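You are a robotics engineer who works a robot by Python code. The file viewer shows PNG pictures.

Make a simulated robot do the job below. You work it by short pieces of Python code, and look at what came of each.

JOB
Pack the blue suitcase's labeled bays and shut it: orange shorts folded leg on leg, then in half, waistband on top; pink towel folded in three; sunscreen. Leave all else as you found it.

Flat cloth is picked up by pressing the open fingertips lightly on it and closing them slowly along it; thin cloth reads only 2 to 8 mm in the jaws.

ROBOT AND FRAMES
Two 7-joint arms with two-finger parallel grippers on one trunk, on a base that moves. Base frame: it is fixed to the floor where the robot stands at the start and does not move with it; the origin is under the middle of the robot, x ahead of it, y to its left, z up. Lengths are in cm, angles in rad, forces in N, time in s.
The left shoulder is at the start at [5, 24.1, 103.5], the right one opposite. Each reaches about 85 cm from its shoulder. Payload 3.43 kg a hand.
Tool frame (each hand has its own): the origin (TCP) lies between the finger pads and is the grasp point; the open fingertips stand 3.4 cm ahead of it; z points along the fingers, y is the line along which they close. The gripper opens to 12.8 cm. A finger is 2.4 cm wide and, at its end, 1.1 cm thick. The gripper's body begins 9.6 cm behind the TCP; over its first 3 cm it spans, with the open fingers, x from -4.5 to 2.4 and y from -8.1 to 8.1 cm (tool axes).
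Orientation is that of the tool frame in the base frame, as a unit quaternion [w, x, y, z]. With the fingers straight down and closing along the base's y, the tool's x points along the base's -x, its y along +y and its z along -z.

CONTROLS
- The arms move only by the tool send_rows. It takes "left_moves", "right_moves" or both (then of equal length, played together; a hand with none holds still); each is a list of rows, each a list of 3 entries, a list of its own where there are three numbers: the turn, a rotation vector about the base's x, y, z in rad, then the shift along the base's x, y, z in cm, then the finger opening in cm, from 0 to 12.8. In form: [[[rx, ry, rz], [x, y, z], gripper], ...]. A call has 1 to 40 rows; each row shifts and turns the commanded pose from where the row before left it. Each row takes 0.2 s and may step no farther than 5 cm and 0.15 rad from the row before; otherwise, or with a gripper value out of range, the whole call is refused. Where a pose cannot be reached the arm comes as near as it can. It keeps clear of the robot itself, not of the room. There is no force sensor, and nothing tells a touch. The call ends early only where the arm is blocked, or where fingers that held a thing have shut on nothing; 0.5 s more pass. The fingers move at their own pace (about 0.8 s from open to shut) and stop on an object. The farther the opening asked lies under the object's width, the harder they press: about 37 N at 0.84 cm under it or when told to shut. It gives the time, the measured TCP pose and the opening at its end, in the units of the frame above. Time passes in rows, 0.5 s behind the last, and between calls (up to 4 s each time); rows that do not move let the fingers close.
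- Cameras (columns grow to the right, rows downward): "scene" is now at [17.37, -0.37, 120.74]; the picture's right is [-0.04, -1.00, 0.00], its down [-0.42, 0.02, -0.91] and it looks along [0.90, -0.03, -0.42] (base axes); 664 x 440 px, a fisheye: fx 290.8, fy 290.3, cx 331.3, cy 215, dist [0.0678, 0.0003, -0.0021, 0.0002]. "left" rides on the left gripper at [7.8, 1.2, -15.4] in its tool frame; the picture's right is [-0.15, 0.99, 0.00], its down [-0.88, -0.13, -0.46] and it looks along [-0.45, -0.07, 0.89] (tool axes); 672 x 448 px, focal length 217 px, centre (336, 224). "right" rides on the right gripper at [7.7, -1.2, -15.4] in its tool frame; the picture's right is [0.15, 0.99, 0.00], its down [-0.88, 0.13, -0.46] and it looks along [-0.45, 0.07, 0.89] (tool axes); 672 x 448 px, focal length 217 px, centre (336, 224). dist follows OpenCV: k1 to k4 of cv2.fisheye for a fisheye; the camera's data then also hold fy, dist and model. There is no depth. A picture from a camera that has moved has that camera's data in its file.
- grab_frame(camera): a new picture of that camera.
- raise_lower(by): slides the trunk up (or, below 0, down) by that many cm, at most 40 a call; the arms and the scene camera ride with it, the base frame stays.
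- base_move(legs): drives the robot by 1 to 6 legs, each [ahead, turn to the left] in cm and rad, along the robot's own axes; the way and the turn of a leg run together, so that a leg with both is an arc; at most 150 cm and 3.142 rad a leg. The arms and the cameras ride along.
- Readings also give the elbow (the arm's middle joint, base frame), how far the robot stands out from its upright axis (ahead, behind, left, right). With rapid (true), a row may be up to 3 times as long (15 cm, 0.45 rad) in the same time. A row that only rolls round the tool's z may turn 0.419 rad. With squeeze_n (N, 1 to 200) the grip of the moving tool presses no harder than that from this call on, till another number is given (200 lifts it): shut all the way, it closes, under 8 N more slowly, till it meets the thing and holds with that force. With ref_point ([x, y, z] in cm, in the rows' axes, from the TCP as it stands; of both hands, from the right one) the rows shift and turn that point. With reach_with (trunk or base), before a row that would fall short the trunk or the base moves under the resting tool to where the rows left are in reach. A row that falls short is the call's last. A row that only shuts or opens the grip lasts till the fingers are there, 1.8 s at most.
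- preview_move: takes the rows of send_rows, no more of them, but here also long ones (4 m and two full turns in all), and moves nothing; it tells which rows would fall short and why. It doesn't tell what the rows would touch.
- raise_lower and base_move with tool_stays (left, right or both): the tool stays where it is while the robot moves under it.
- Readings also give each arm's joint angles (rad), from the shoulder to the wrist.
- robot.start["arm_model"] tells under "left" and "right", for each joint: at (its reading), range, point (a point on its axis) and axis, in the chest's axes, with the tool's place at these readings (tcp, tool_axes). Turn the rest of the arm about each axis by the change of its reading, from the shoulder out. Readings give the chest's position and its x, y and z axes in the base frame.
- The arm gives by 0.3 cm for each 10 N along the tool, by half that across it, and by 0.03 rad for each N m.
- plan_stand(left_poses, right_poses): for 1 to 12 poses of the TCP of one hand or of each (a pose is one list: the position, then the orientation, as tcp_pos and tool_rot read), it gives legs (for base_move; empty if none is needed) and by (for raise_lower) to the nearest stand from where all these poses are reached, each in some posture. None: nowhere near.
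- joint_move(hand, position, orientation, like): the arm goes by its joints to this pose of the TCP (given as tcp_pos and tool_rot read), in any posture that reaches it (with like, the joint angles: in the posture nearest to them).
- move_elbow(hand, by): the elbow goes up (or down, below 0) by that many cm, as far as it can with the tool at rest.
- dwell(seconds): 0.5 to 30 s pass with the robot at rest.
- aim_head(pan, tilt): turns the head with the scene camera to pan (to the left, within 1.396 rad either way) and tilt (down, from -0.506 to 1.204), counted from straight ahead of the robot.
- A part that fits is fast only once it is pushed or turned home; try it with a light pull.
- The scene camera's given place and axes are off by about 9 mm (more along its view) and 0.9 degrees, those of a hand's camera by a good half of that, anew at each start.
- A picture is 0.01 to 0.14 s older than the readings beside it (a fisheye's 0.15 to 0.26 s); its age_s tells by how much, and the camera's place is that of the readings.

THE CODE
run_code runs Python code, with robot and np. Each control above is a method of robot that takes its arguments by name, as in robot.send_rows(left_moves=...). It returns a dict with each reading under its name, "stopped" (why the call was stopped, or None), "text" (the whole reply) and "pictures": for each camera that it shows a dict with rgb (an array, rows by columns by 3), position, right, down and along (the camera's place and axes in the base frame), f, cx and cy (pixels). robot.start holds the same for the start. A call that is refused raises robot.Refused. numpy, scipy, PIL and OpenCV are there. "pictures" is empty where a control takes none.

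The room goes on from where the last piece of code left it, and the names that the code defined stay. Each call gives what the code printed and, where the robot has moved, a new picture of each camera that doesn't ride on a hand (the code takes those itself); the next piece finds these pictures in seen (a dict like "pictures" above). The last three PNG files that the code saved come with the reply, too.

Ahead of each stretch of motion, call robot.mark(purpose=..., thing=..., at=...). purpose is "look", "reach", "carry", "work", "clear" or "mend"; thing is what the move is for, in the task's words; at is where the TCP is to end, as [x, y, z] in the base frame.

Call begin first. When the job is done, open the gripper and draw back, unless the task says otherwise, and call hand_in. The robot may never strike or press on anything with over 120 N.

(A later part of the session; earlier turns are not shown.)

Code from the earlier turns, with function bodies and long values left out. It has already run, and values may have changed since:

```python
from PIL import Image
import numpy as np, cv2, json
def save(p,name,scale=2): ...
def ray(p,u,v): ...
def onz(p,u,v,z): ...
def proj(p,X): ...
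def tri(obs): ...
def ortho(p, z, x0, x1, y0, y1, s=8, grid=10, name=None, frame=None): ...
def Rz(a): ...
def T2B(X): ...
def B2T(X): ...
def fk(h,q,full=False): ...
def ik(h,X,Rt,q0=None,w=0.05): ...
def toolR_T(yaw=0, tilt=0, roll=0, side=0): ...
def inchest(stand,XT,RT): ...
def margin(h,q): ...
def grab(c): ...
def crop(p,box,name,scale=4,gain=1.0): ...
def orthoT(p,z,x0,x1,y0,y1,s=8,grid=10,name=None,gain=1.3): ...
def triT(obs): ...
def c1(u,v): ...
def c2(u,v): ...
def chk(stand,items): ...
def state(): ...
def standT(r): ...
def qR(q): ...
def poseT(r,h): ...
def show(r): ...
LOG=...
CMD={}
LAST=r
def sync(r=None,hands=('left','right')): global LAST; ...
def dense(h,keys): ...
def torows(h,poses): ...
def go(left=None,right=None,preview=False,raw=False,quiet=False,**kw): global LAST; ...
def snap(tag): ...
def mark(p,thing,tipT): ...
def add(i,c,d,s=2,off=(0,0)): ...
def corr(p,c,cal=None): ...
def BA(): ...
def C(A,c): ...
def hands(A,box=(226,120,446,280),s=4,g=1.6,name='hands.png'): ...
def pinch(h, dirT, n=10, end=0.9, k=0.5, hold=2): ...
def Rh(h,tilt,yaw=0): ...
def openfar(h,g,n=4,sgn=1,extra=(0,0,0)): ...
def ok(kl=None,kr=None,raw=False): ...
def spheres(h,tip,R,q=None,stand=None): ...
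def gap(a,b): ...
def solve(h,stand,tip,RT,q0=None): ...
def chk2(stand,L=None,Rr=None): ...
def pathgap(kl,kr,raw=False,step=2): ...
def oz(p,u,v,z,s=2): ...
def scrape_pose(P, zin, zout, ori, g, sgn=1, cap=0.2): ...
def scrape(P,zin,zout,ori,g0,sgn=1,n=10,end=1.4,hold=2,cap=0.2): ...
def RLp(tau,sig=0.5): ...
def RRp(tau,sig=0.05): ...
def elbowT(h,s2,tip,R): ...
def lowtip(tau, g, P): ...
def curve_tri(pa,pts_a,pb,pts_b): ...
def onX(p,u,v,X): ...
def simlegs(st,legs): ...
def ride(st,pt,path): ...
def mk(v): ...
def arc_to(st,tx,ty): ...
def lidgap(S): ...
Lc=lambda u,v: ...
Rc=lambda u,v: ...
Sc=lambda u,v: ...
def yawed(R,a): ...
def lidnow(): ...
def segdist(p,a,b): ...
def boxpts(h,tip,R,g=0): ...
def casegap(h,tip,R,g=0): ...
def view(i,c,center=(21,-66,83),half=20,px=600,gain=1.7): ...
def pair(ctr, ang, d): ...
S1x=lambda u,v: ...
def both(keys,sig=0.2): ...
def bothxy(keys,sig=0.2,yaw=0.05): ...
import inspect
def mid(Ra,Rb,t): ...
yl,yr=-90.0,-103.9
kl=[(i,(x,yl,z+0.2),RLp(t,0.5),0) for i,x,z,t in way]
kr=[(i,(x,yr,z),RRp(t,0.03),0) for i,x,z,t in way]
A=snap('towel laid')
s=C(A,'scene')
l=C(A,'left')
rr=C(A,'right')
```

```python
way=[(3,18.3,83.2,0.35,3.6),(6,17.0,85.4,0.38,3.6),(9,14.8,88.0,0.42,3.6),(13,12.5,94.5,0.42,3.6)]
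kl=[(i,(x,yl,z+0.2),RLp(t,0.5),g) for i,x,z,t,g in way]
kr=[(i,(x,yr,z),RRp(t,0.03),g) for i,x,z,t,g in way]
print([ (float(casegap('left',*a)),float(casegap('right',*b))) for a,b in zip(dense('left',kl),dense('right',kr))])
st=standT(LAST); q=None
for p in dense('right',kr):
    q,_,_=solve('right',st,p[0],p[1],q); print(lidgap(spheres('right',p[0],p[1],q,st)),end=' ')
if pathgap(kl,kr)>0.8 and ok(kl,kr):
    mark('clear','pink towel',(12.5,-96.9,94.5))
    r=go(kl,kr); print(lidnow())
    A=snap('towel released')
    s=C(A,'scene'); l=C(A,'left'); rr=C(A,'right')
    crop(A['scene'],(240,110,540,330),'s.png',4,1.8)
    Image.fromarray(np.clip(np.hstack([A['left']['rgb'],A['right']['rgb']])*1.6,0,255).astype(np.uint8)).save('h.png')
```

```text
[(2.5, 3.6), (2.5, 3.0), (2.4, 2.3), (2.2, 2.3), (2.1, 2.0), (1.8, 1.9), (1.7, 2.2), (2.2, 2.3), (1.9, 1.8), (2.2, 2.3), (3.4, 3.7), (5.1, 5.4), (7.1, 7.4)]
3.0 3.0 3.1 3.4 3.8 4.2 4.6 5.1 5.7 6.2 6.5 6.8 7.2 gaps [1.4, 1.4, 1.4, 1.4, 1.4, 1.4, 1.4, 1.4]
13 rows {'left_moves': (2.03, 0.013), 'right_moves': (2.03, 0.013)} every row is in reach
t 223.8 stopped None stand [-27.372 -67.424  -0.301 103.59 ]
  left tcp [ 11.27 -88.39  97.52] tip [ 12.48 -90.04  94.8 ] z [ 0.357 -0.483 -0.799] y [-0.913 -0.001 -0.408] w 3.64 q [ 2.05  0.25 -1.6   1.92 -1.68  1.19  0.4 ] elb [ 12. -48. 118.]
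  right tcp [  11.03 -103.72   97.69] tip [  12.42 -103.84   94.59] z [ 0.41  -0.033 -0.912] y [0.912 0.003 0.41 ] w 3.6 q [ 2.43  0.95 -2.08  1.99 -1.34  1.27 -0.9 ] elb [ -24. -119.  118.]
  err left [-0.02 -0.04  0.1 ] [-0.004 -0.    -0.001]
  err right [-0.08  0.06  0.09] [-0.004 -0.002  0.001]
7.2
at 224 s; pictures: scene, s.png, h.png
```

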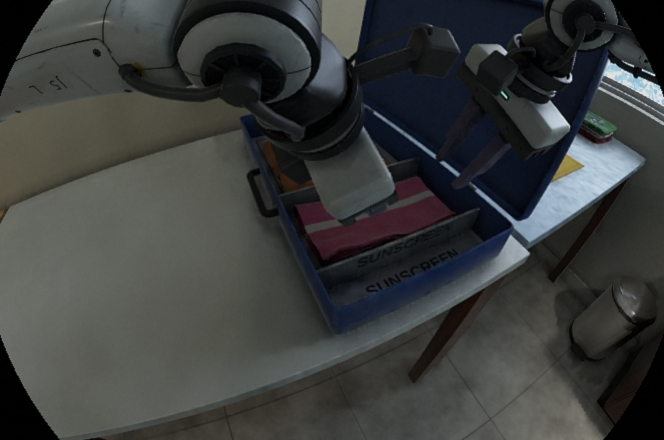

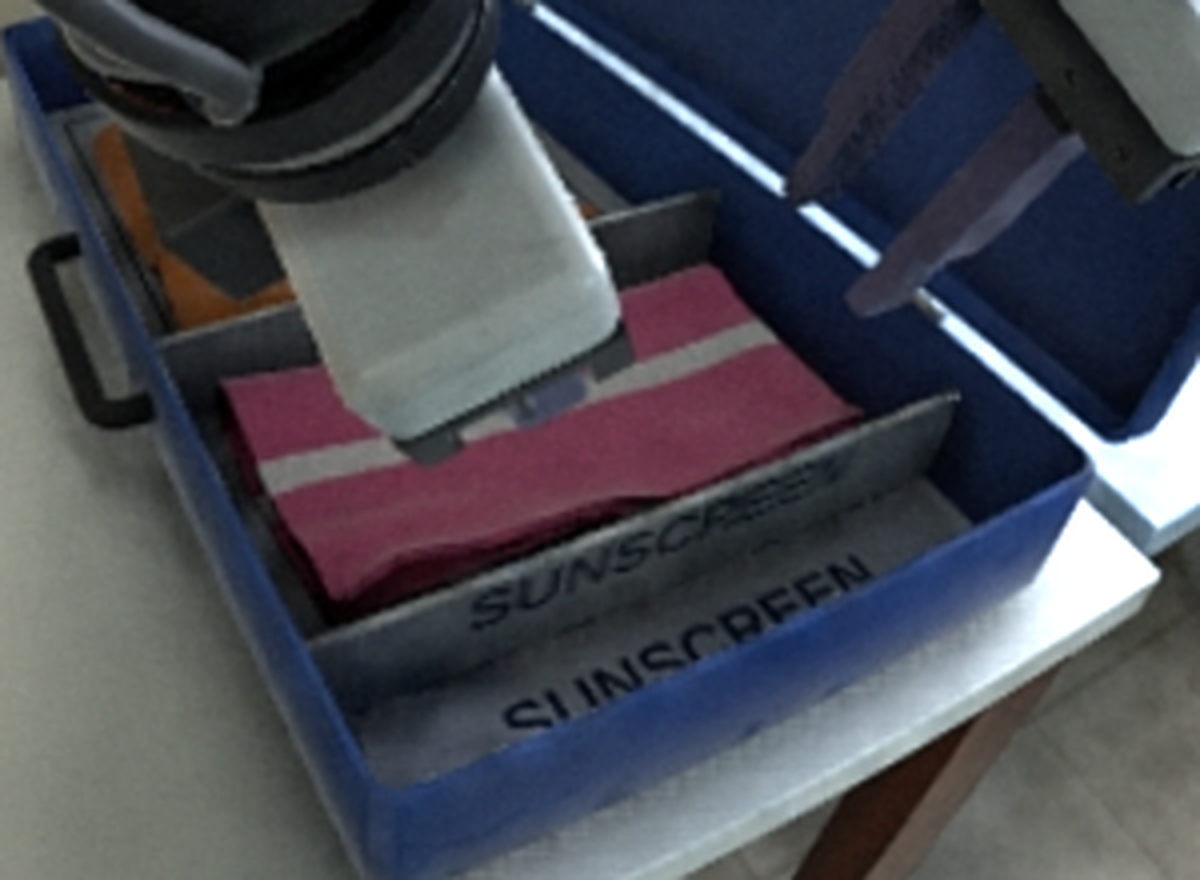

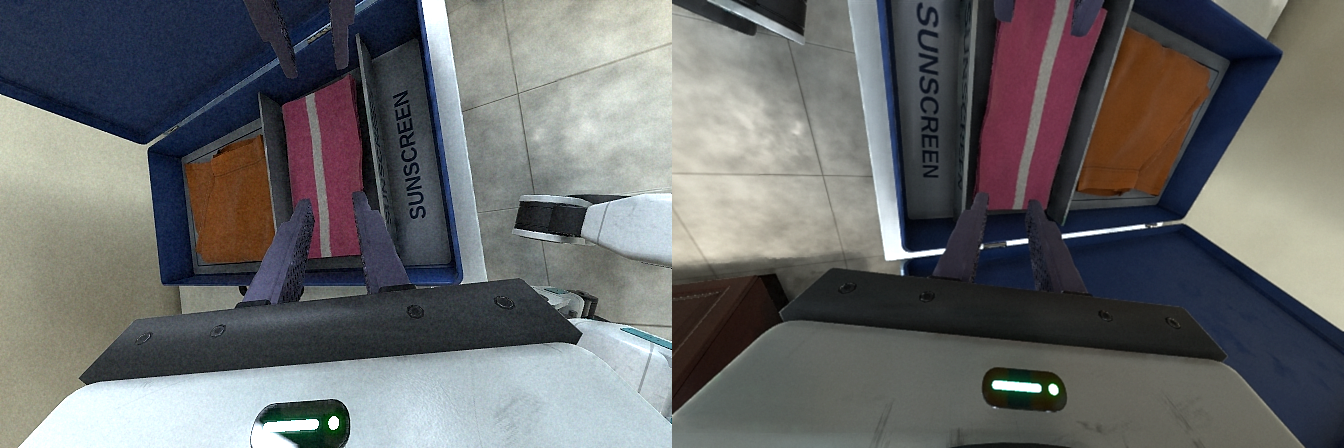

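```python
for i in (0,1,2):
    a=LOG[i]; print(i,a.keys(),a['r'].get('head pan, tilt'))
    Image.fromarray(np.clip(a['scene']['rgb']*1.4,0,255).astype(np.uint8)).resize((1328,880),Image.LANCZOS).save('o%d.png'%i)
```

```text
Traceback (most recent call last):
  File "code97", line 2, in <module>
    a=LOG[i]; print(i,a.keys(),a['r'].get('head pan, tilt'))
                               ~^^^^^
KeyError: 'r'
at 224 s; pictures: none, as the robot has not moved
```

```python
for i in (0,1,2):
    a=LOG[i]; print(i,a.keys())
    Image.fromarray(np.clip(a['scene']['rgb']*1.4,0,255).astype(np.uint8)).resize((1328,880),Image.LANCZOS).save('o%d.png'%i)
```

```text
0 dict_keys(['scene', 'left', 'right', 'tag'])
1 dict_keys(['scene', 'left', 'right', 'tag'])
2 dict_keys(['scene', 'left', 'right', 'tag'])
at 224 s; pictures: o0.png, o1.png, o2.png
```

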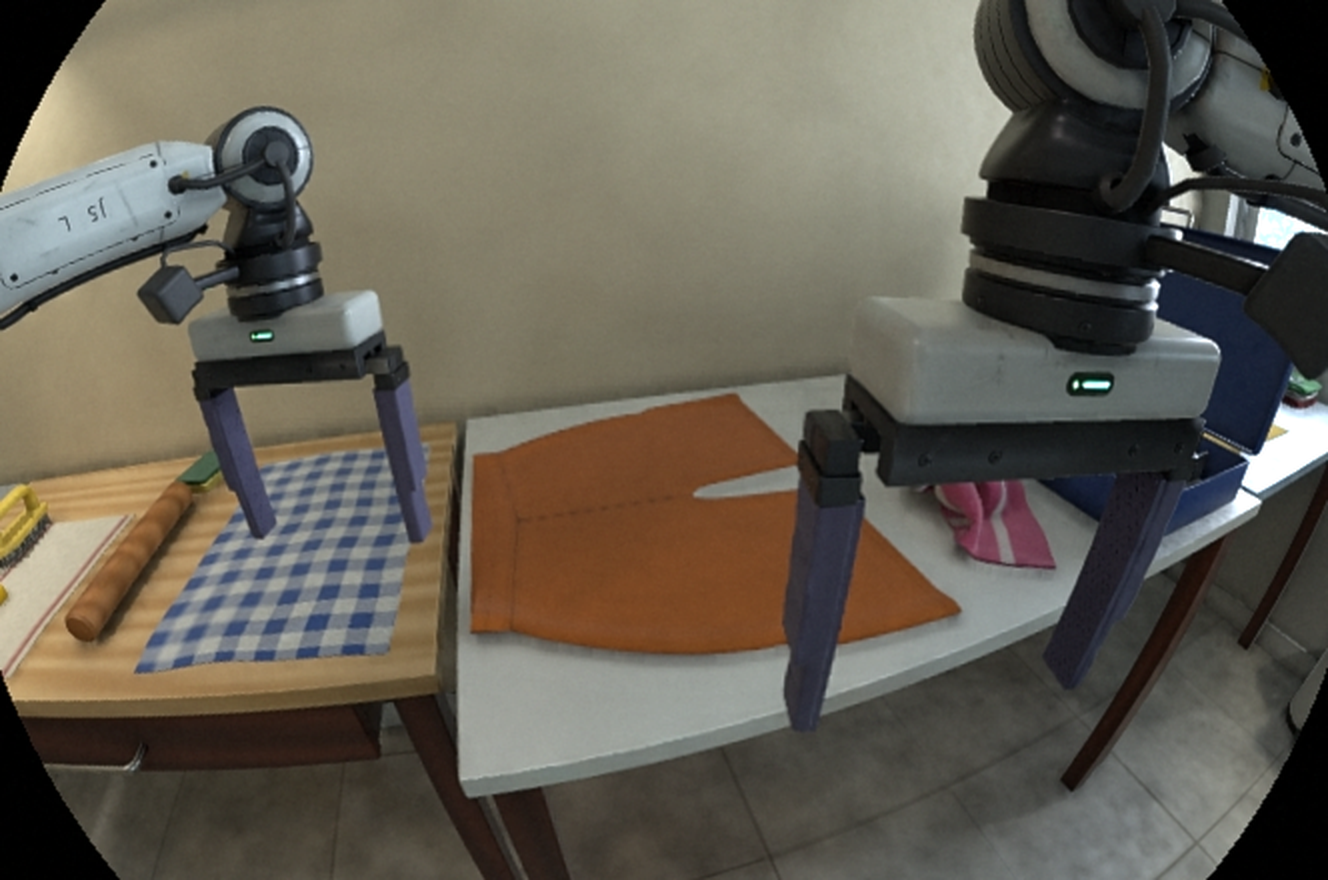

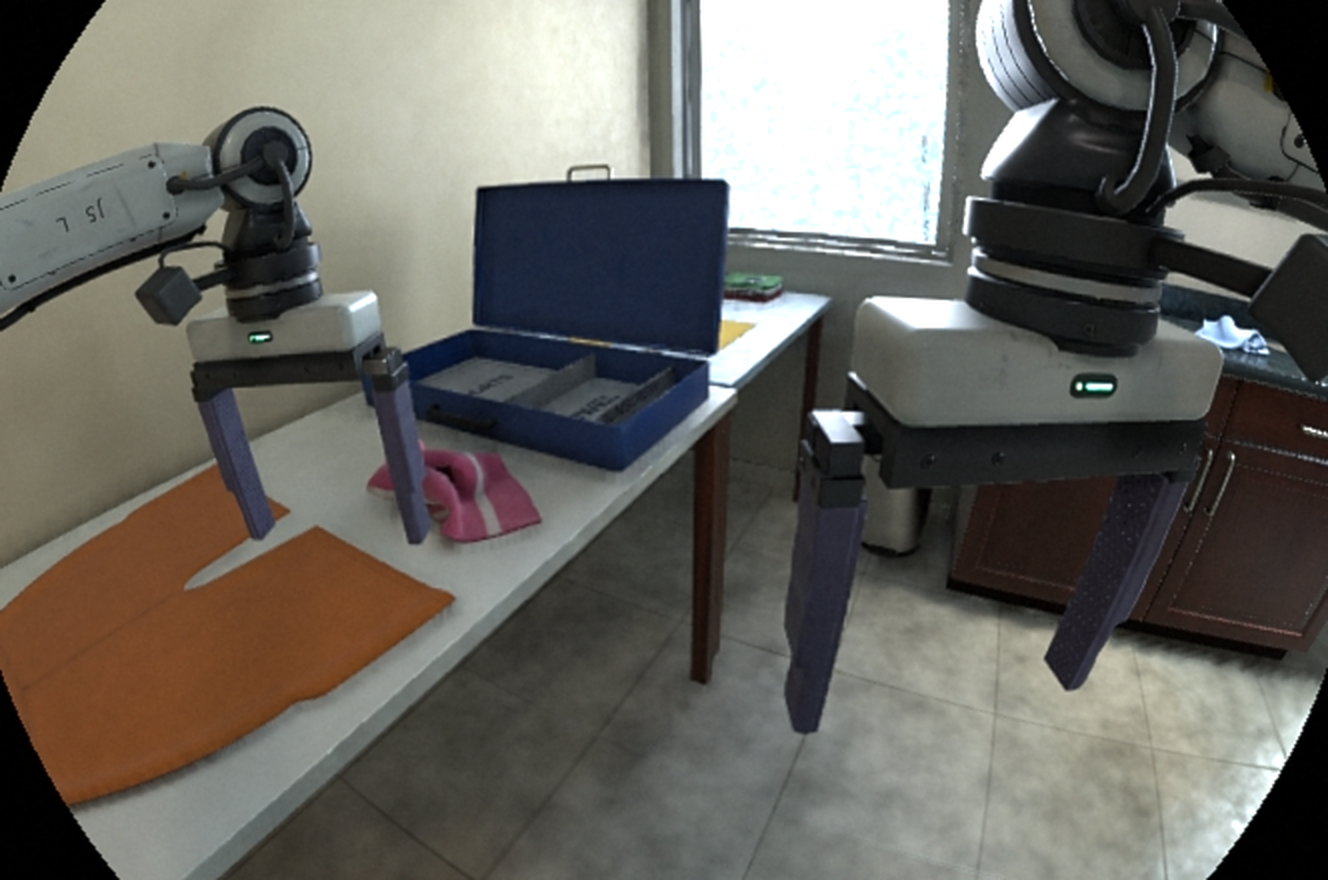

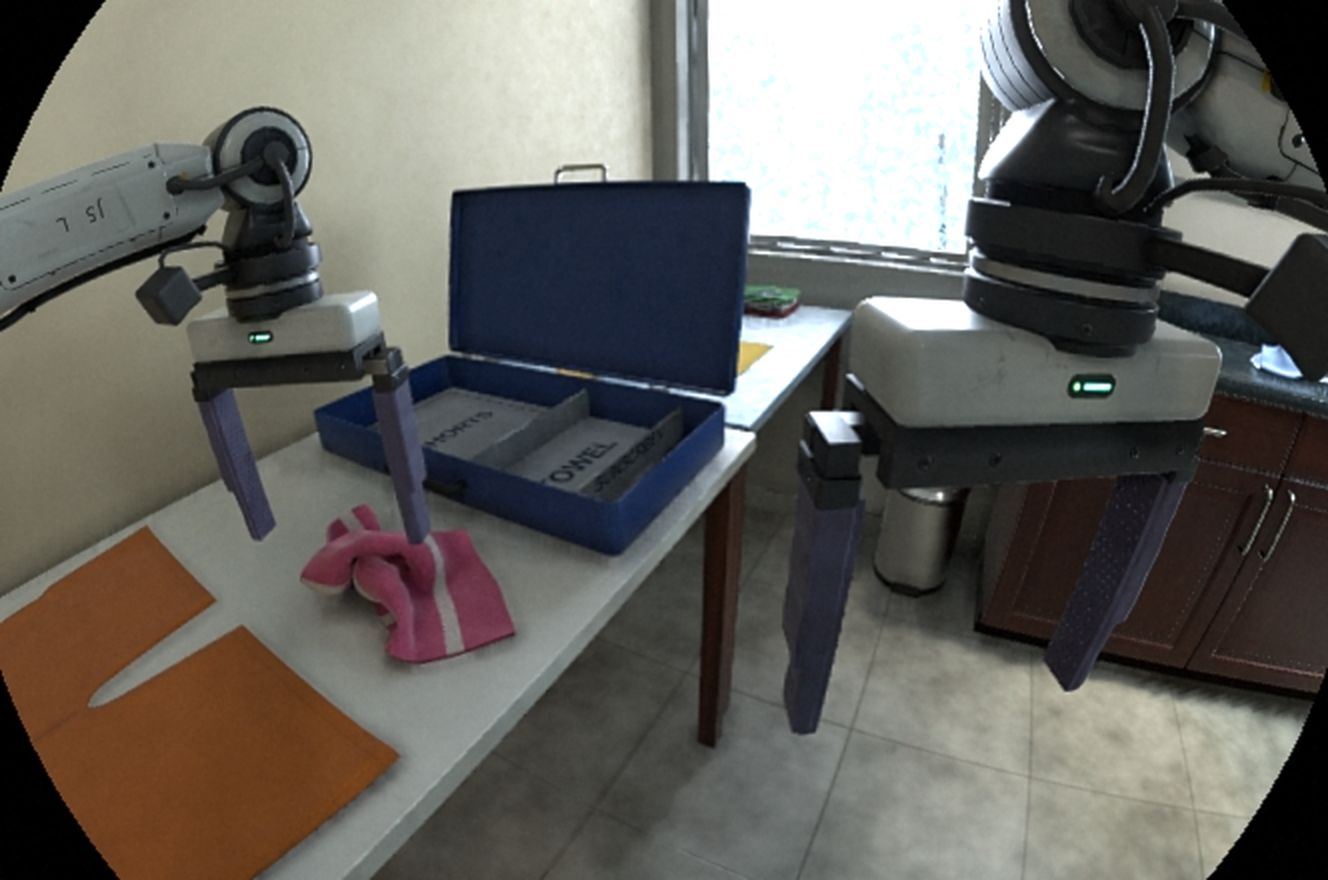

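```python
st=standT(LAST)
def rel(p,st=None):
    st=standT(LAST) if st is None else st
    return (Rz(-st[2])@(np.array(p,float)-[st[0],st[1],0])).round(1)
for z in (5,10,30,50):
    print(z,[rel(oz(l,u,v,z,1)) for u,v in ((514,215),(585,215),(560,290),(600,300))],[rel(oz(rr,u,v,z,1)) for u,v in ((805-672,40),(755-672,35))])
crop(A['left'],(440,140,672,448),'h.png',4,1.0)
crop(A['right'],(0,0,220,120),'h2.png',4,1.3)
```

```text
5 [array([ 14. , -13.9,   5. ]), array([ -5.2, -16.8,   5. ]), array([-3.8, 11.1,  5. ]), array([-14.1,  11.3,   5. ])] [array([ 12.3, -16.9,   5. ]), array([  1.7, -21.7,   5. ])]
10 [array([ 15. , -13.7,  10. ]), array([ -3.3, -16.5,  10. ]), array([-2. , 10.1, 10. ]), array([-11.8,  10.3,  10. ])] [array([ 13.5, -16.9,  10. ]), array([  3.4, -21.5,  10. ])]
30 [array([ 18.9, -13. ,  30. ]), array([  4.1, -15.3,  30. ]), array([ 5.2,  6.1, 30. ]), array([-2.6,  6.3, 30. ])] [array([ 18.3, -17.1,  30. ]), array([ 10.2, -20.8,  30. ])]
50 [array([ 22.8, -12.4,  50. ]), array([ 11.6, -14.1,  50. ]), array([12.4,  2.1, 50. ]), array([ 6.5,  2.3, 50. ])] [array([ 23.1, -17.2,  50. ]), array([ 17., -20.,  50.])]
at 224 s; pictures: h.png, h2.png
```

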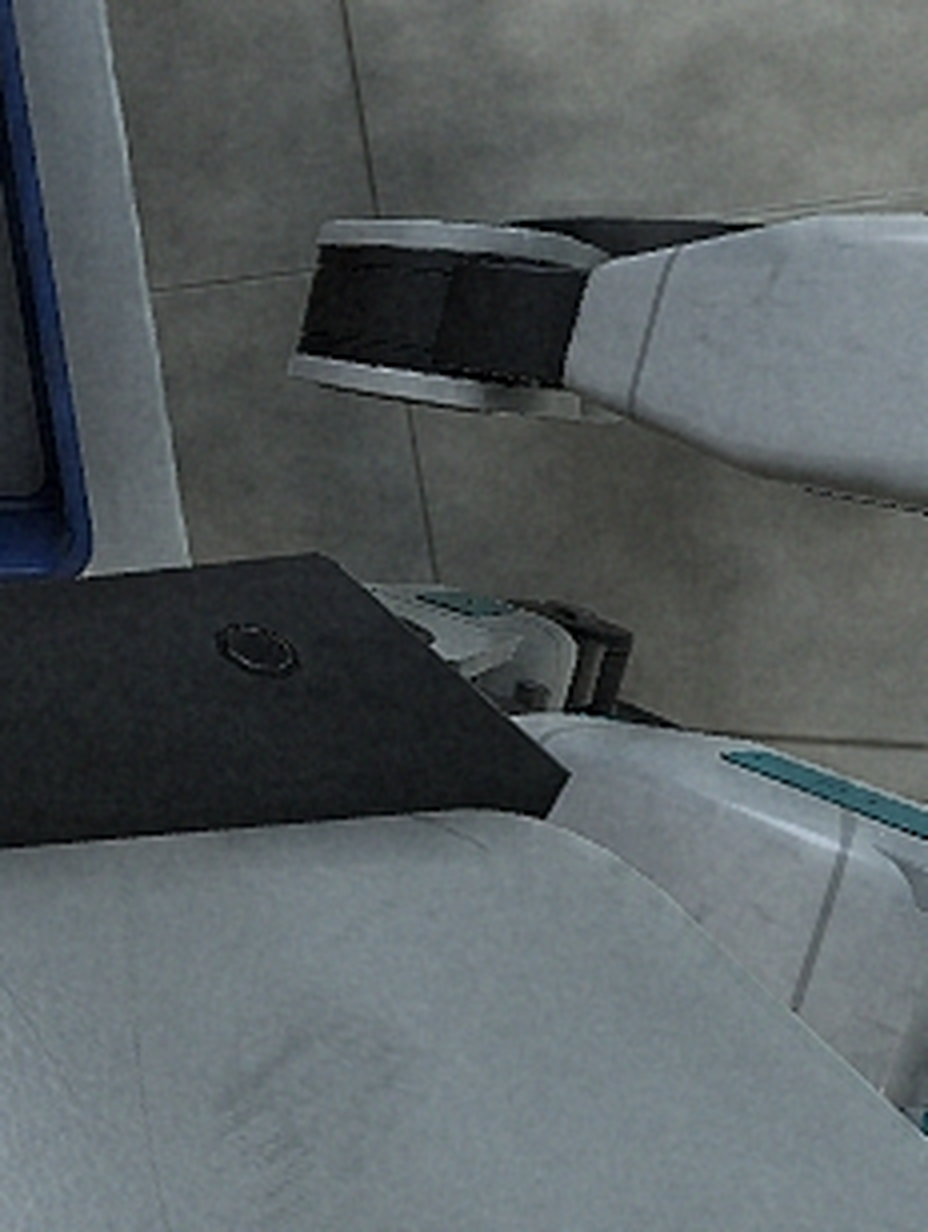

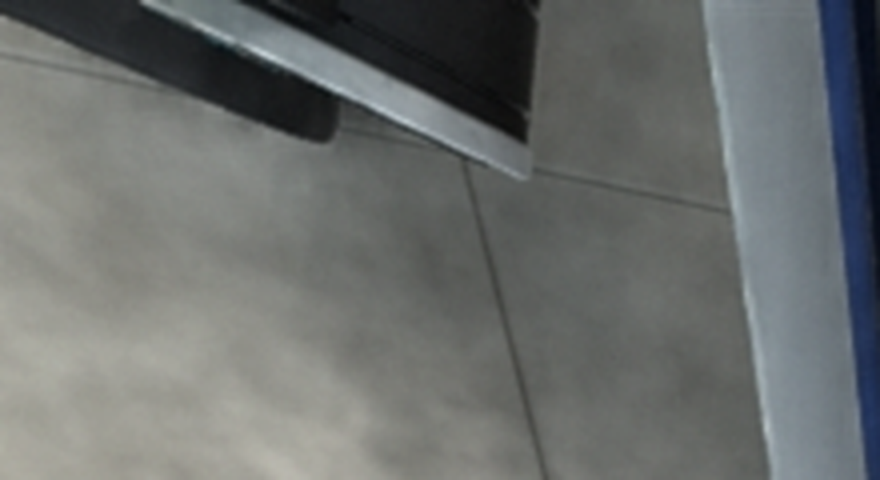

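```python
st=standT(LAST)
def absT(p,st=None):
    st=standT(LAST) if st is None else st
    return Rz(st[2])@np.array(p,float)+[st[0],st[1],0]
print('now',rel(CMD['left'][0]),rel(CMD['right'][0]))
TL=(absT((38,20,101)),Rz(st[2])@RLp(0.3,0.25)); TR=(absT((42,-21,101)),Rz(st[2])@RRp(0.25,0.1))
chk2(st,TL,TR); print(elbowT('right',st,*TR),elbowT('left',st,*TL))
q,_,_=solve('right',st,*TR); S=spheres('right',*TR,q,st)
_,_,pts=fk('right',q,True); W=lambda p:Rz(st[2])@p+[st[0],st[1],st[3]]
for t in (0.3,0.6): S.append((W(pts[3]*t+pts[1]*(1-t)),6))
def sweep(S,st,legs):
    path=simlegs(st,legs); R_=[(ride(st,p,path),r_) for p,r_ in S]
    return [lidgap([(P[i],r_) for P,r_ in R_]) for i in range(len(path))],path
for legs in ([[0,1.9]],[[-8,0.7],[25,1.25]],[[-10,0.9],[20,1.0]]):
    g,path=sweep(S,st,legs); print(legs,min(g),path[-1].round(2),path[:,0].max().round(1))
# reach at pick stand
for s2 in ((-28,40,1.35,103.6),(-26,45,1.1,103.6),(-24,42,1.2,103.6)):
    s2=np.array(s2)
    for z in (95,81):
        chk2(s2,None,((24,68.5,z),toolR_T(0.13,0,0)))
    print(elbowT('right',s2,(24,68.5,81),toolR_T(0.13,0,0)))
```

```text
now [44.8 -9.7 94.7] [ 48.9 -23.   94.5]
[-27.37 -67.42  -0.3  103.59] l [ 2.12  1.09 -1.37  2.1  -1.12  1.65 -0.48] err 0.0 m 0.36 r [ 2.6   0.71 -2.04  1.9  -1.06  1.57 -0.55] err 0.0 m 0.37 gap 22.0
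(array([ -23., -114.,  124.]), array([  1., -95., 127.])) (array([  5., -24., 112.]), array([  9., -51., 126.]))
[[0, 1.9]] 6.6 [-27.37 -67.42   1.6 ] -27.4
[[-8, 0.7], [25, 1.25]] 9.4 [-23.02 -47.81   1.65] -23.0
[[-10, 0.9], [20, 1.0]] 9.4 [-28.21 -51.77   1.6 ] -28.2
[-28.    40.     1.35 103.6 ] r [ 2.53  1.26 -2.14  1.67 -1.27  1.89 -1.54] err 0.0 m 0.11 
[-28.    40.     1.35 103.6 ] r [ 2.33  1.4  -2.28  1.84 -1.44  1.58 -1.52] err 0.0 m 0.29 
(array([ 27.,  39., 107.]), array([ 24.,  68., 108.]))
[-26.   45.    1.1 103.6] r [ 2.4   0.99 -2.09  1.67 -1.13  1.73 -1.57] err 0.0 m 0.28 
[-26.   45.    1.1 103.6] r [ 2.21  1.06 -2.24  1.84 -1.31  1.41 -1.52] err 0.0 m 0.32 
(array([ 28.,  39., 112.]), array([ 24.,  68., 108.]))
[-24.   42.    1.2 103.6] r [ 2.44  1.05 -2.11  1.72 -1.14  1.75 -1.48] err 0.0 m 0.26 
[-24.   42.    1.2 103.6] r [ 2.25  1.13 -2.27  1.89 -1.33  1.43 -1.43] err 0.0 m 0.30 
(array([ 30.,  39., 112.]), array([ 24.,  68., 108.]))
at 224 s; pictures: none, as the robot has not moved
```

```python
kl=[(9,TL[0],TL[1],3.6)]; kr=[(9,TR[0],TR[1],7.0)]
if pathgap(kl,kr)>0.8 and ok(kl,kr):
    mark('reach','sunscreen',(24,68.5,81))
    r=go(kl,kr)
    st=standT(LAST); q=np.array(LAST['right_joint angles']); S=spheres('right',*CMD['right'],q,st)
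    g,path=sweep(S,st,[[0,1.95]]); print(min(g))
    if min(g)>4:
        r=robot.base_move(legs=[[0,1.95]]); sync(r); show(r)
        A=snap('turned'); s=C(A,'scene')
        Image.fromarray(np.clip(A['scene']['rgb']*1.2,0,255).astype(np.uint8)).resize((1328,880),Image.LANCZOS).save('s.png')
```

```text
gaps [3.5, 8.0, 12.5, 17.2, 22.0, 22.0]
9 rows {'left_moves': (3.43, 0.038), 'right_moves': (1.08, 0.041)} every row is in reach
t 226.1 stopped None stand [-27.381 -67.422  -0.301 103.61 ]
  left tcp [ 14.11 -58.48 104.23] tip [ 14.77 -59.61 101.09] z [ 0.194 -0.332 -0.923] y [-0.913  0.284 -0.294] w 3.64 q [ 2.14  1.1  -1.39  2.1  -1.11  1.64 -0.49] elb [  5. -24. 112.]
  right tcp [  5.7  -99.26 104.33] tip [  6.4  -99.82 101.05] z [ 0.205 -0.165 -0.965] y [ 0.925 -0.289  0.246] w 6.98 q [ 2.59  0.72 -2.02  1.9  -1.06  1.58 -0.54] elb [ -22. -114.  124.]
  err left [-0.09 -0.    0.09] [-0.011  0.005 -0.004]
  err right [-0.1   0.12  0.05] [ 0.003  0.001 -0.001]
6.3
t 231.2 stopped None stand [-27.381 -67.422   1.624 103.61 ]
  left tcp [-50.1  -31.54 104.14] tip [-49.29 -30.52 101.  ] z [ 0.238  0.3   -0.924] y [ 0.049 -0.954 -0.297] w 3.64 q [ 2.17  1.1  -1.43  2.1  -1.11  1.62 -0.49] elb [-79. -52. 113.]
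  right tcp [ -8.95 -25.33 104.36] tip [ -8.67 -24.47 101.08] z [ 0.083  0.25  -0.965] y [-0.051  0.968  0.247] w 6.98 q [ 2.59  0.72 -2.02  1.9  -1.06  1.58 -0.54] elb [ 15. -47. 124.]
at 231 s; pictures: scene, s.png
```

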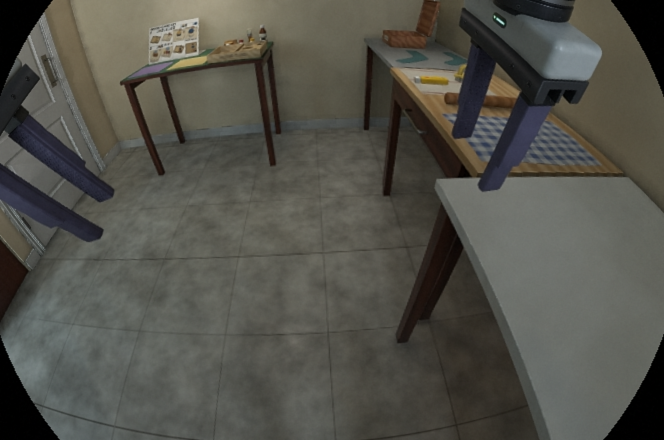

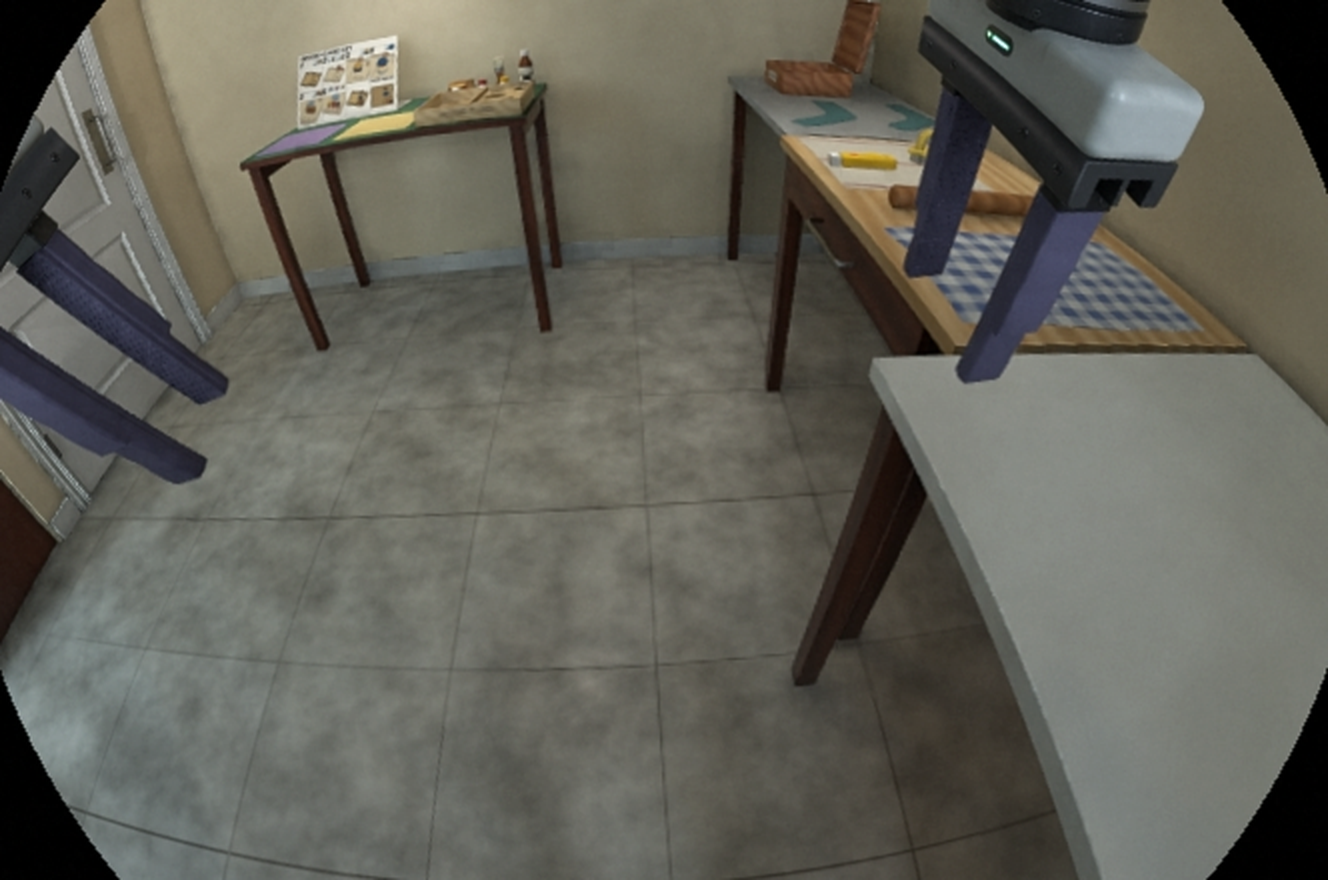

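```python
crop(A['scene'],(115,5,285,95),'a.png',7,1.2)
crop(A['scene'],(355,0,505,110),'b.png',8,1.2)
print(oz(s,828,162,81,2),oz(s,896,163,81,2))
print('legs',oz(s,805,683,0),oz(s,850,636,0),oz(s,774,390,0),oz(s,545,330,0))
```

```text
[17.03 71.63 81.  ] [34.02 73.43 81.  ]
legs [ 5.04 -4.81  0.  ] [17.65  4.95  0.  ] [17.54 92.33  0.  ] [-60.11 135.1    0.  ]
at 231 s; pictures: a.png, b.png
```

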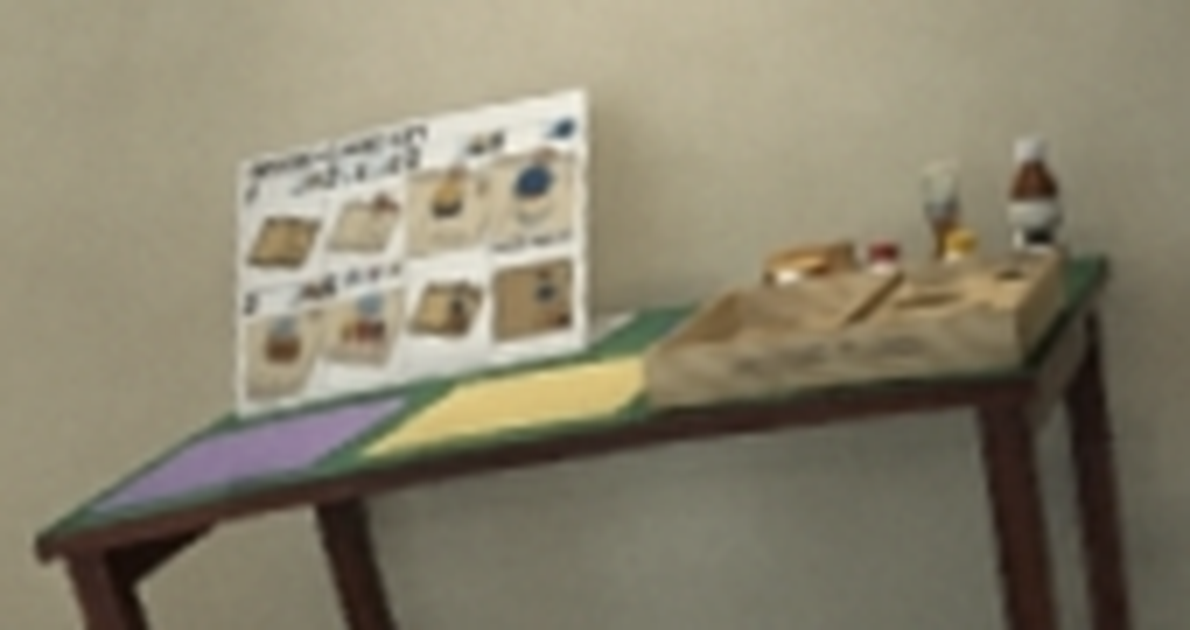

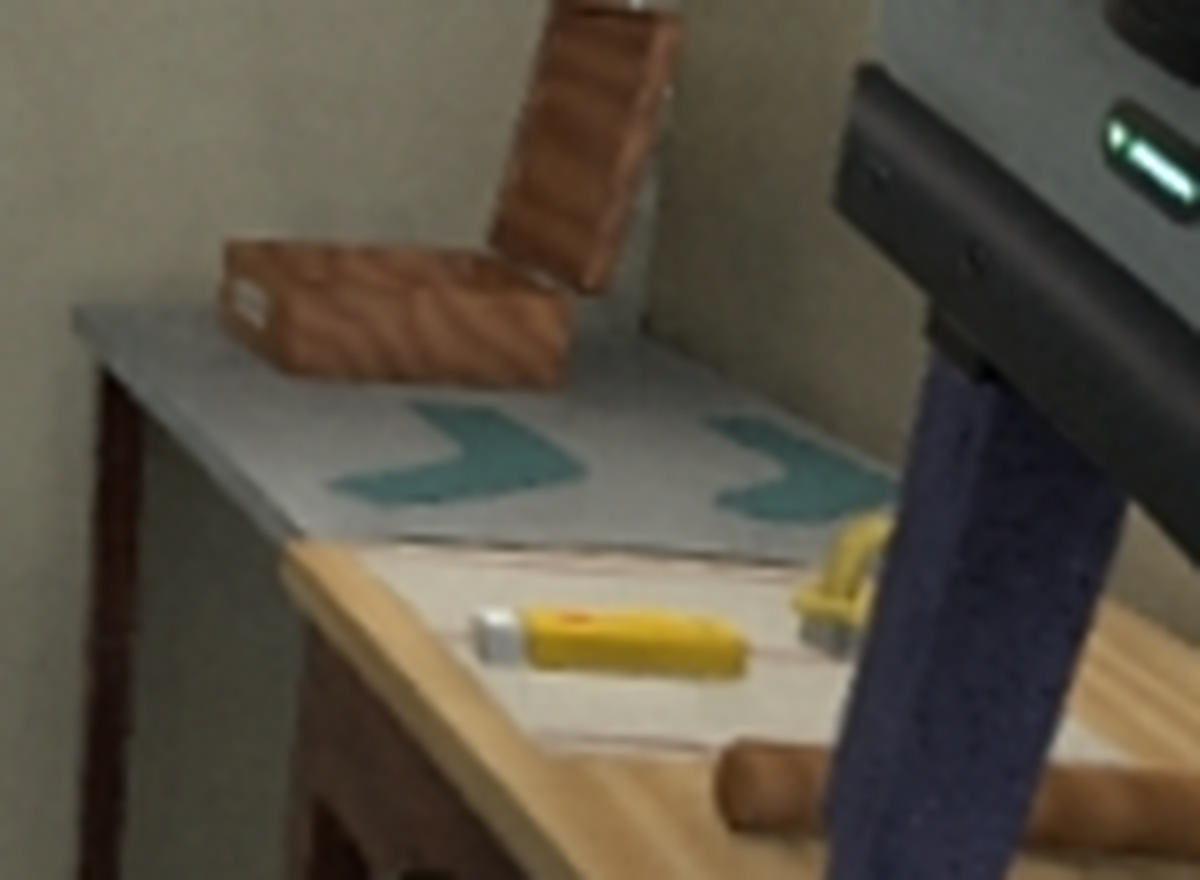

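```python
st=standT(LAST); legs=[[78,0.03],[36,-0.55]]
print(simlegs(st,legs)[[9,14,19]].round(2))
r=robot.base_move(legs=legs); sync(r); show(r); print(r['text'][:300])
A=snap('at wooden'); s=C(A,'scene'); rr=C(A,'right')
Image.fromarray(np.clip(A['scene']['rgb']*1.2,0,255).astype(np.uint8)).resize((1328,880),Image.LANCZOS).save('s.png')
Image.fromarray(np.clip(A['right']['rgb']*1.2,0,255).astype(np.uint8)).resize((1344,896),Image.LANCZOS).save('h.png')
```

```text
[[-32.68  10.39   1.65]
 [-31.7   28.31   1.38]
 [-25.9   45.29   1.1 ]]
t 237.5 stopped None stand [-24.873  45.018   1.083 103.61 ]
  left tcp [-25.93  87.47 104.19] tip [-24.7   87.93 101.05] z [ 0.36   0.135 -0.923] y [-0.449 -0.842 -0.298] w 3.64 q [ 2.17  1.1  -1.43  2.1  -1.11  1.62 -0.49] elb [-61.  85. 113.]
  right tcp [ 12.61  71.61 104.39] tip [ 13.29  72.19 101.11] z [ 0.201  0.171 -0.965] y [0.454 0.856 0.246] w 6.98 q [ 2.59  0.72 -2.02  1.9  -1.06  1.58 -0.54] elb [ 22.  41. 124.]
time: 237.5
left_tcp_pos: [-3.97, 92.67, 104.19]
left_tool_rot: [-0.133, 0.971, -0.139, 0.144]
left_width: 3.64
left_joint angles: [2.173, 1.1, -1.426, 2.1, -1.11, 1.625, -0.494]
left_elbow: [-37.7, 81.3, 112.8]
right_tcp_pos: [37.26, 86.63, 104.39]
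right_tool_rot: [0.063, 0.126, 0.983, 0.117]
right
at 237 s; pictures: scene, s.png, h.png
```

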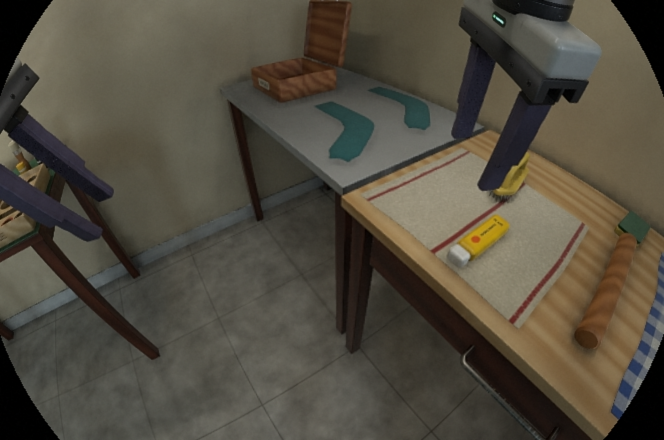

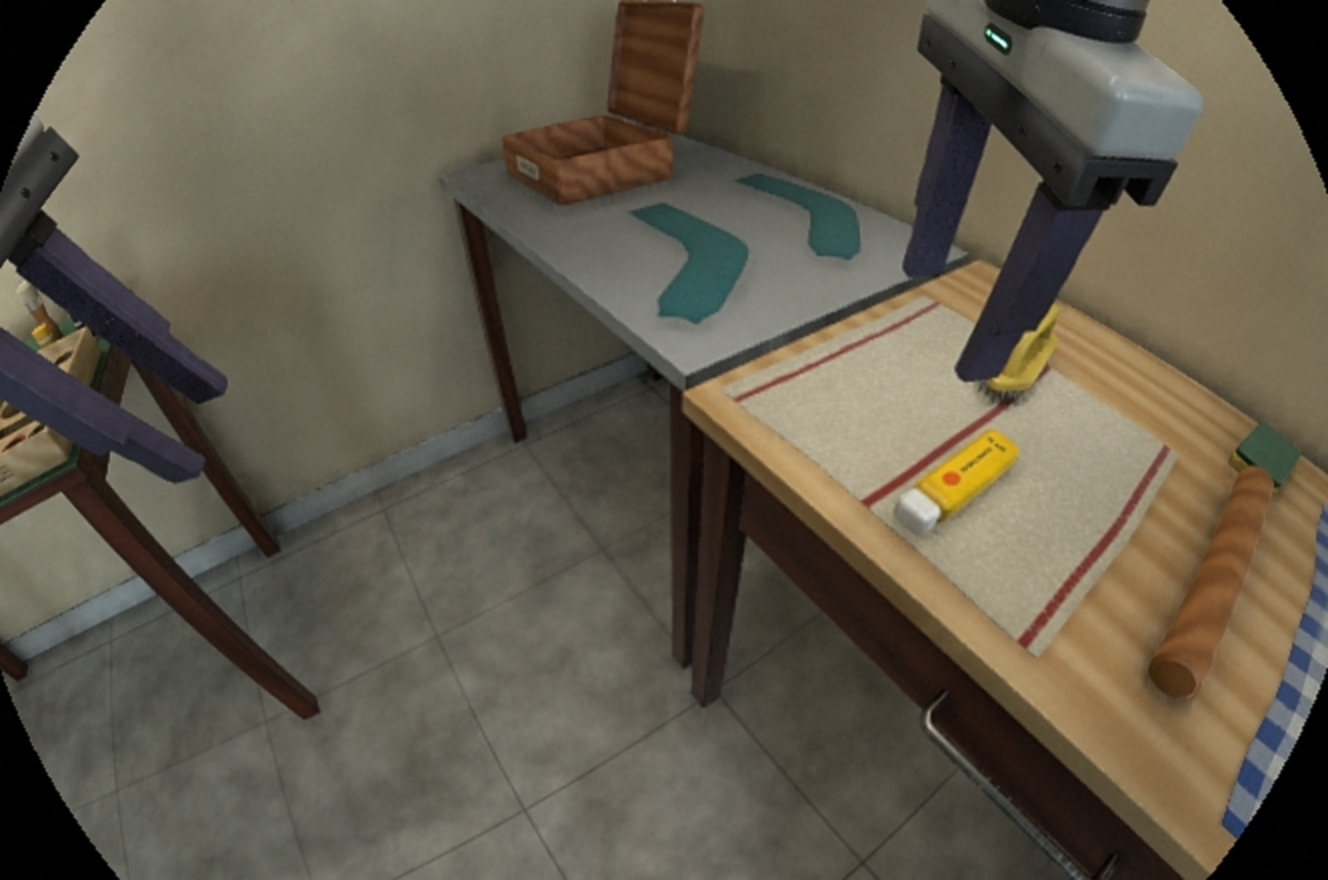

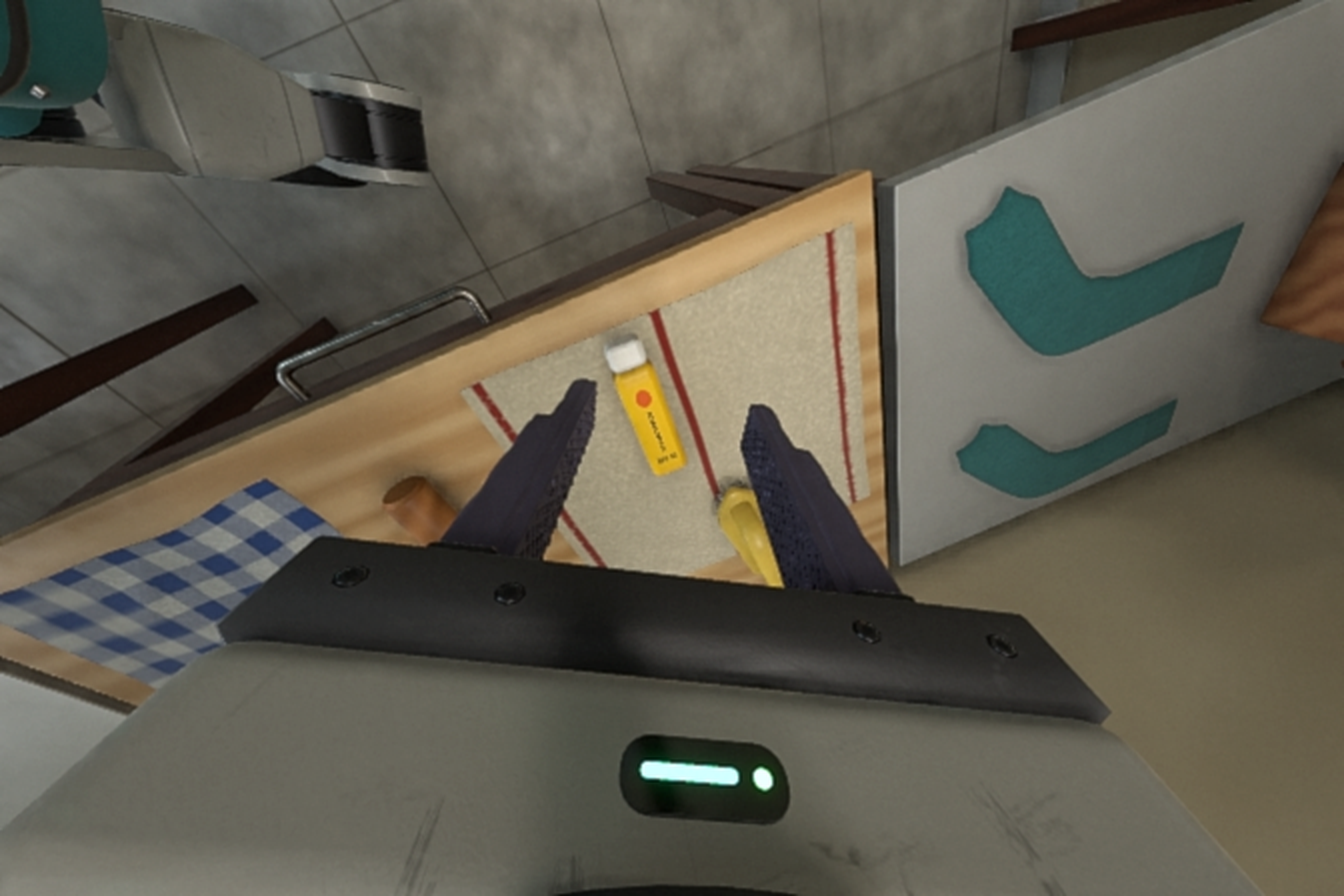

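```python
crop(A['scene'],(435,200,525,280),'a.png',12,1.2)
crop(A['right'],(285,155,365,250),'b.png',11,1.1)
```

```text
at 237 s; pictures: a.png, b.png
```

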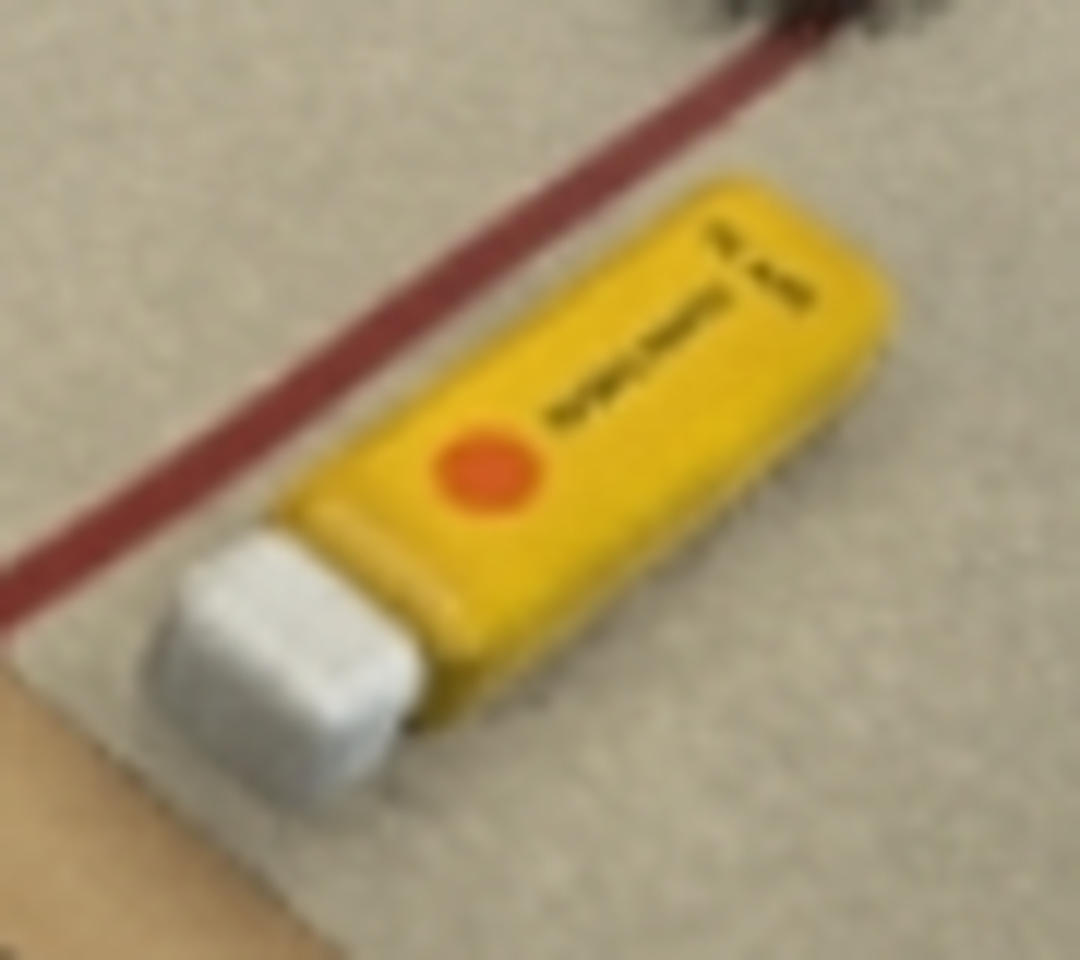

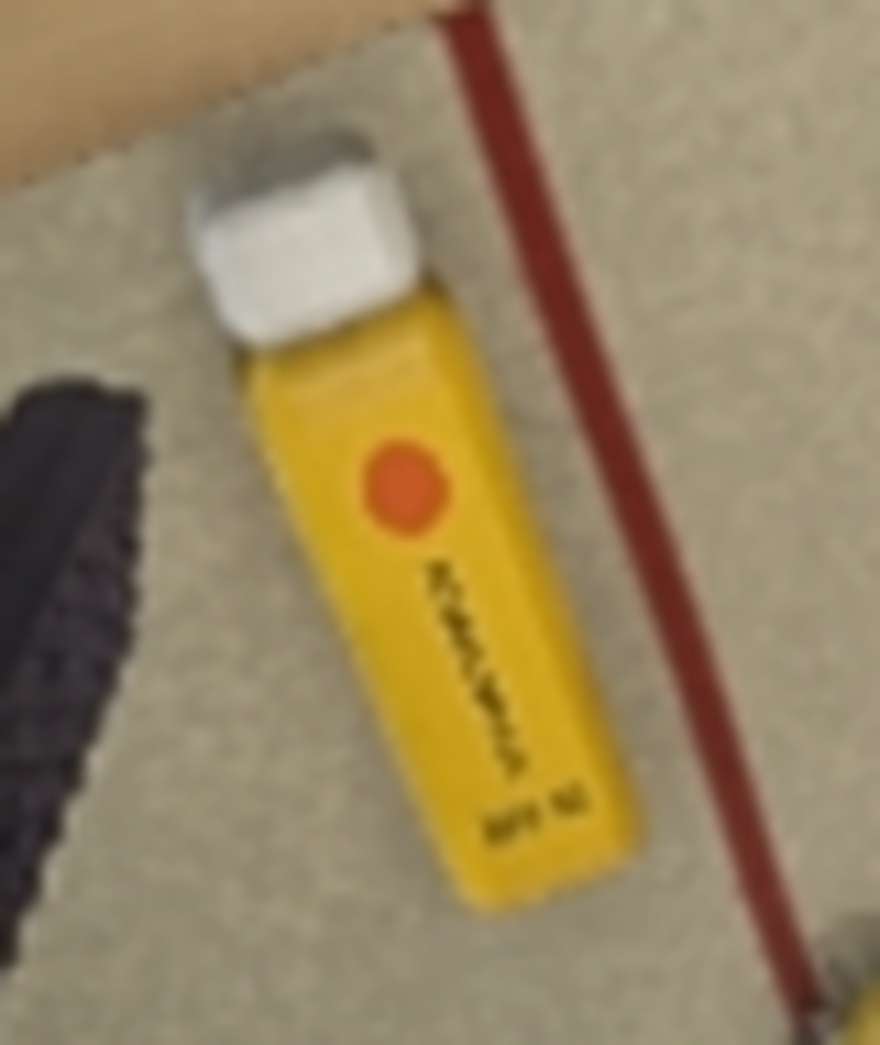

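```python
Sa=lambda u,v:(s,435+u/12,200+v/12); Rb=lambda u,v:(rr,285+u/11,155+v/11)
print('sun',triT([Sa(489,472),Rb(406,488)]))
print('spf',triT([Sa(762,266),Rb(535,818)]))
print('cap top',triT([Sa(298,625),Rb(305,255)]))
print('stripe end',triT([(s,866/2,503/2),(rr,655/2,313/2)]))
print('cloth c1',triT([(s,1037/2,657/2),(rr,461/2,390/2)]))
print('cloth c2',triT([(s,722/2,387/2),(rr,853/2,223/2)]))
print('table corner',triT([(s,684/2,392/2),(rr,870/2,170/2)]))
for z in (81.0,82):
    print(z,[oz(rr,285+u/11,155+v/11,z,1) for u,v in ((236,375),(452,290),(470,905),(650,850),(188,215),(385,150))])
```

```text
sun (array([21.9, 70.9, 83.3]), [0.05, 0.05])
spf (array([29.4, 70.6, 83.3]), [0.04, 0.04])
cap top (array([17.4, 71. , 83.1]), [0.01, 0.01])
stripe end (array([15.8, 74.8, 80.8]), [0.04, 0.04])
cloth c1 (array([15.3, 56.3, 80.6]), [0.14, 0.14])
cloth c2 (array([15.3, 93.8, 81.2]), [0.02, 0.02])
table corner (array([11.9, 95.7, 80.9]), [0.03, 0.03])
81.0 [array([19.81, 69.02, 81.  ]), array([19.96, 72.98, 81.  ]), array([32.52, 68.62, 81.  ]), array([33.07, 72.41, 81.  ]), array([16.87, 69.45, 81.  ]), array([17.19, 72.82, 81.  ])]
82 [array([19.34, 69.09, 82.  ]), array([19.48, 72.94, 82.  ]), array([31.71, 68.7 , 82.  ]), array([32.24, 72.39, 82.  ]), array([16.48, 69.51, 82.  ]), array([16.79, 72.79, 82.  ])]
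at 237 s; pictures: none, as the robot has not moved
```

```python
crop(A['right'],(200,170,480,320),'a.png',5,2.0)
B=LOG[51]; crop(B['right'],(90,0,300,320),'b.png',4,1.8); crop(B['left'],(380,0,672,380),'c.png',3,1.5)
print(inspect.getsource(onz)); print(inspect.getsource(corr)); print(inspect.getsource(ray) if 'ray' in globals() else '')
```

```text
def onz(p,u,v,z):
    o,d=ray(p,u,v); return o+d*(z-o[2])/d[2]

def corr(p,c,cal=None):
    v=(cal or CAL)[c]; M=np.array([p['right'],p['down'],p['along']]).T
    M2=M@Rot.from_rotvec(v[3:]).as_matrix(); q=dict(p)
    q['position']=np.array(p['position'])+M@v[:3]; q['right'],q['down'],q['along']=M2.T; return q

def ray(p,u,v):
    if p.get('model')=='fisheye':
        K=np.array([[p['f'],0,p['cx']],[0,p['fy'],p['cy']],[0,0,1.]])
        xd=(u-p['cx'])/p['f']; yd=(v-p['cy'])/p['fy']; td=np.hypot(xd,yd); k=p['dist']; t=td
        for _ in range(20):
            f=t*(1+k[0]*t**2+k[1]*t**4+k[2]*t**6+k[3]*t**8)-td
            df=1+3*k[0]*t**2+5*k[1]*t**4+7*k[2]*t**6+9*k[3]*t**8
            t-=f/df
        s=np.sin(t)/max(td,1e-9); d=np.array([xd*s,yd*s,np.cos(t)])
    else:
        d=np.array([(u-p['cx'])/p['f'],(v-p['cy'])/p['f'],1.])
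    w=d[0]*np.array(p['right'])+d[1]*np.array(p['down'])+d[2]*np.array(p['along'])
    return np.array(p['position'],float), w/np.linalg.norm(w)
at 237 s; pictures: a.png, b.png, c.png
```

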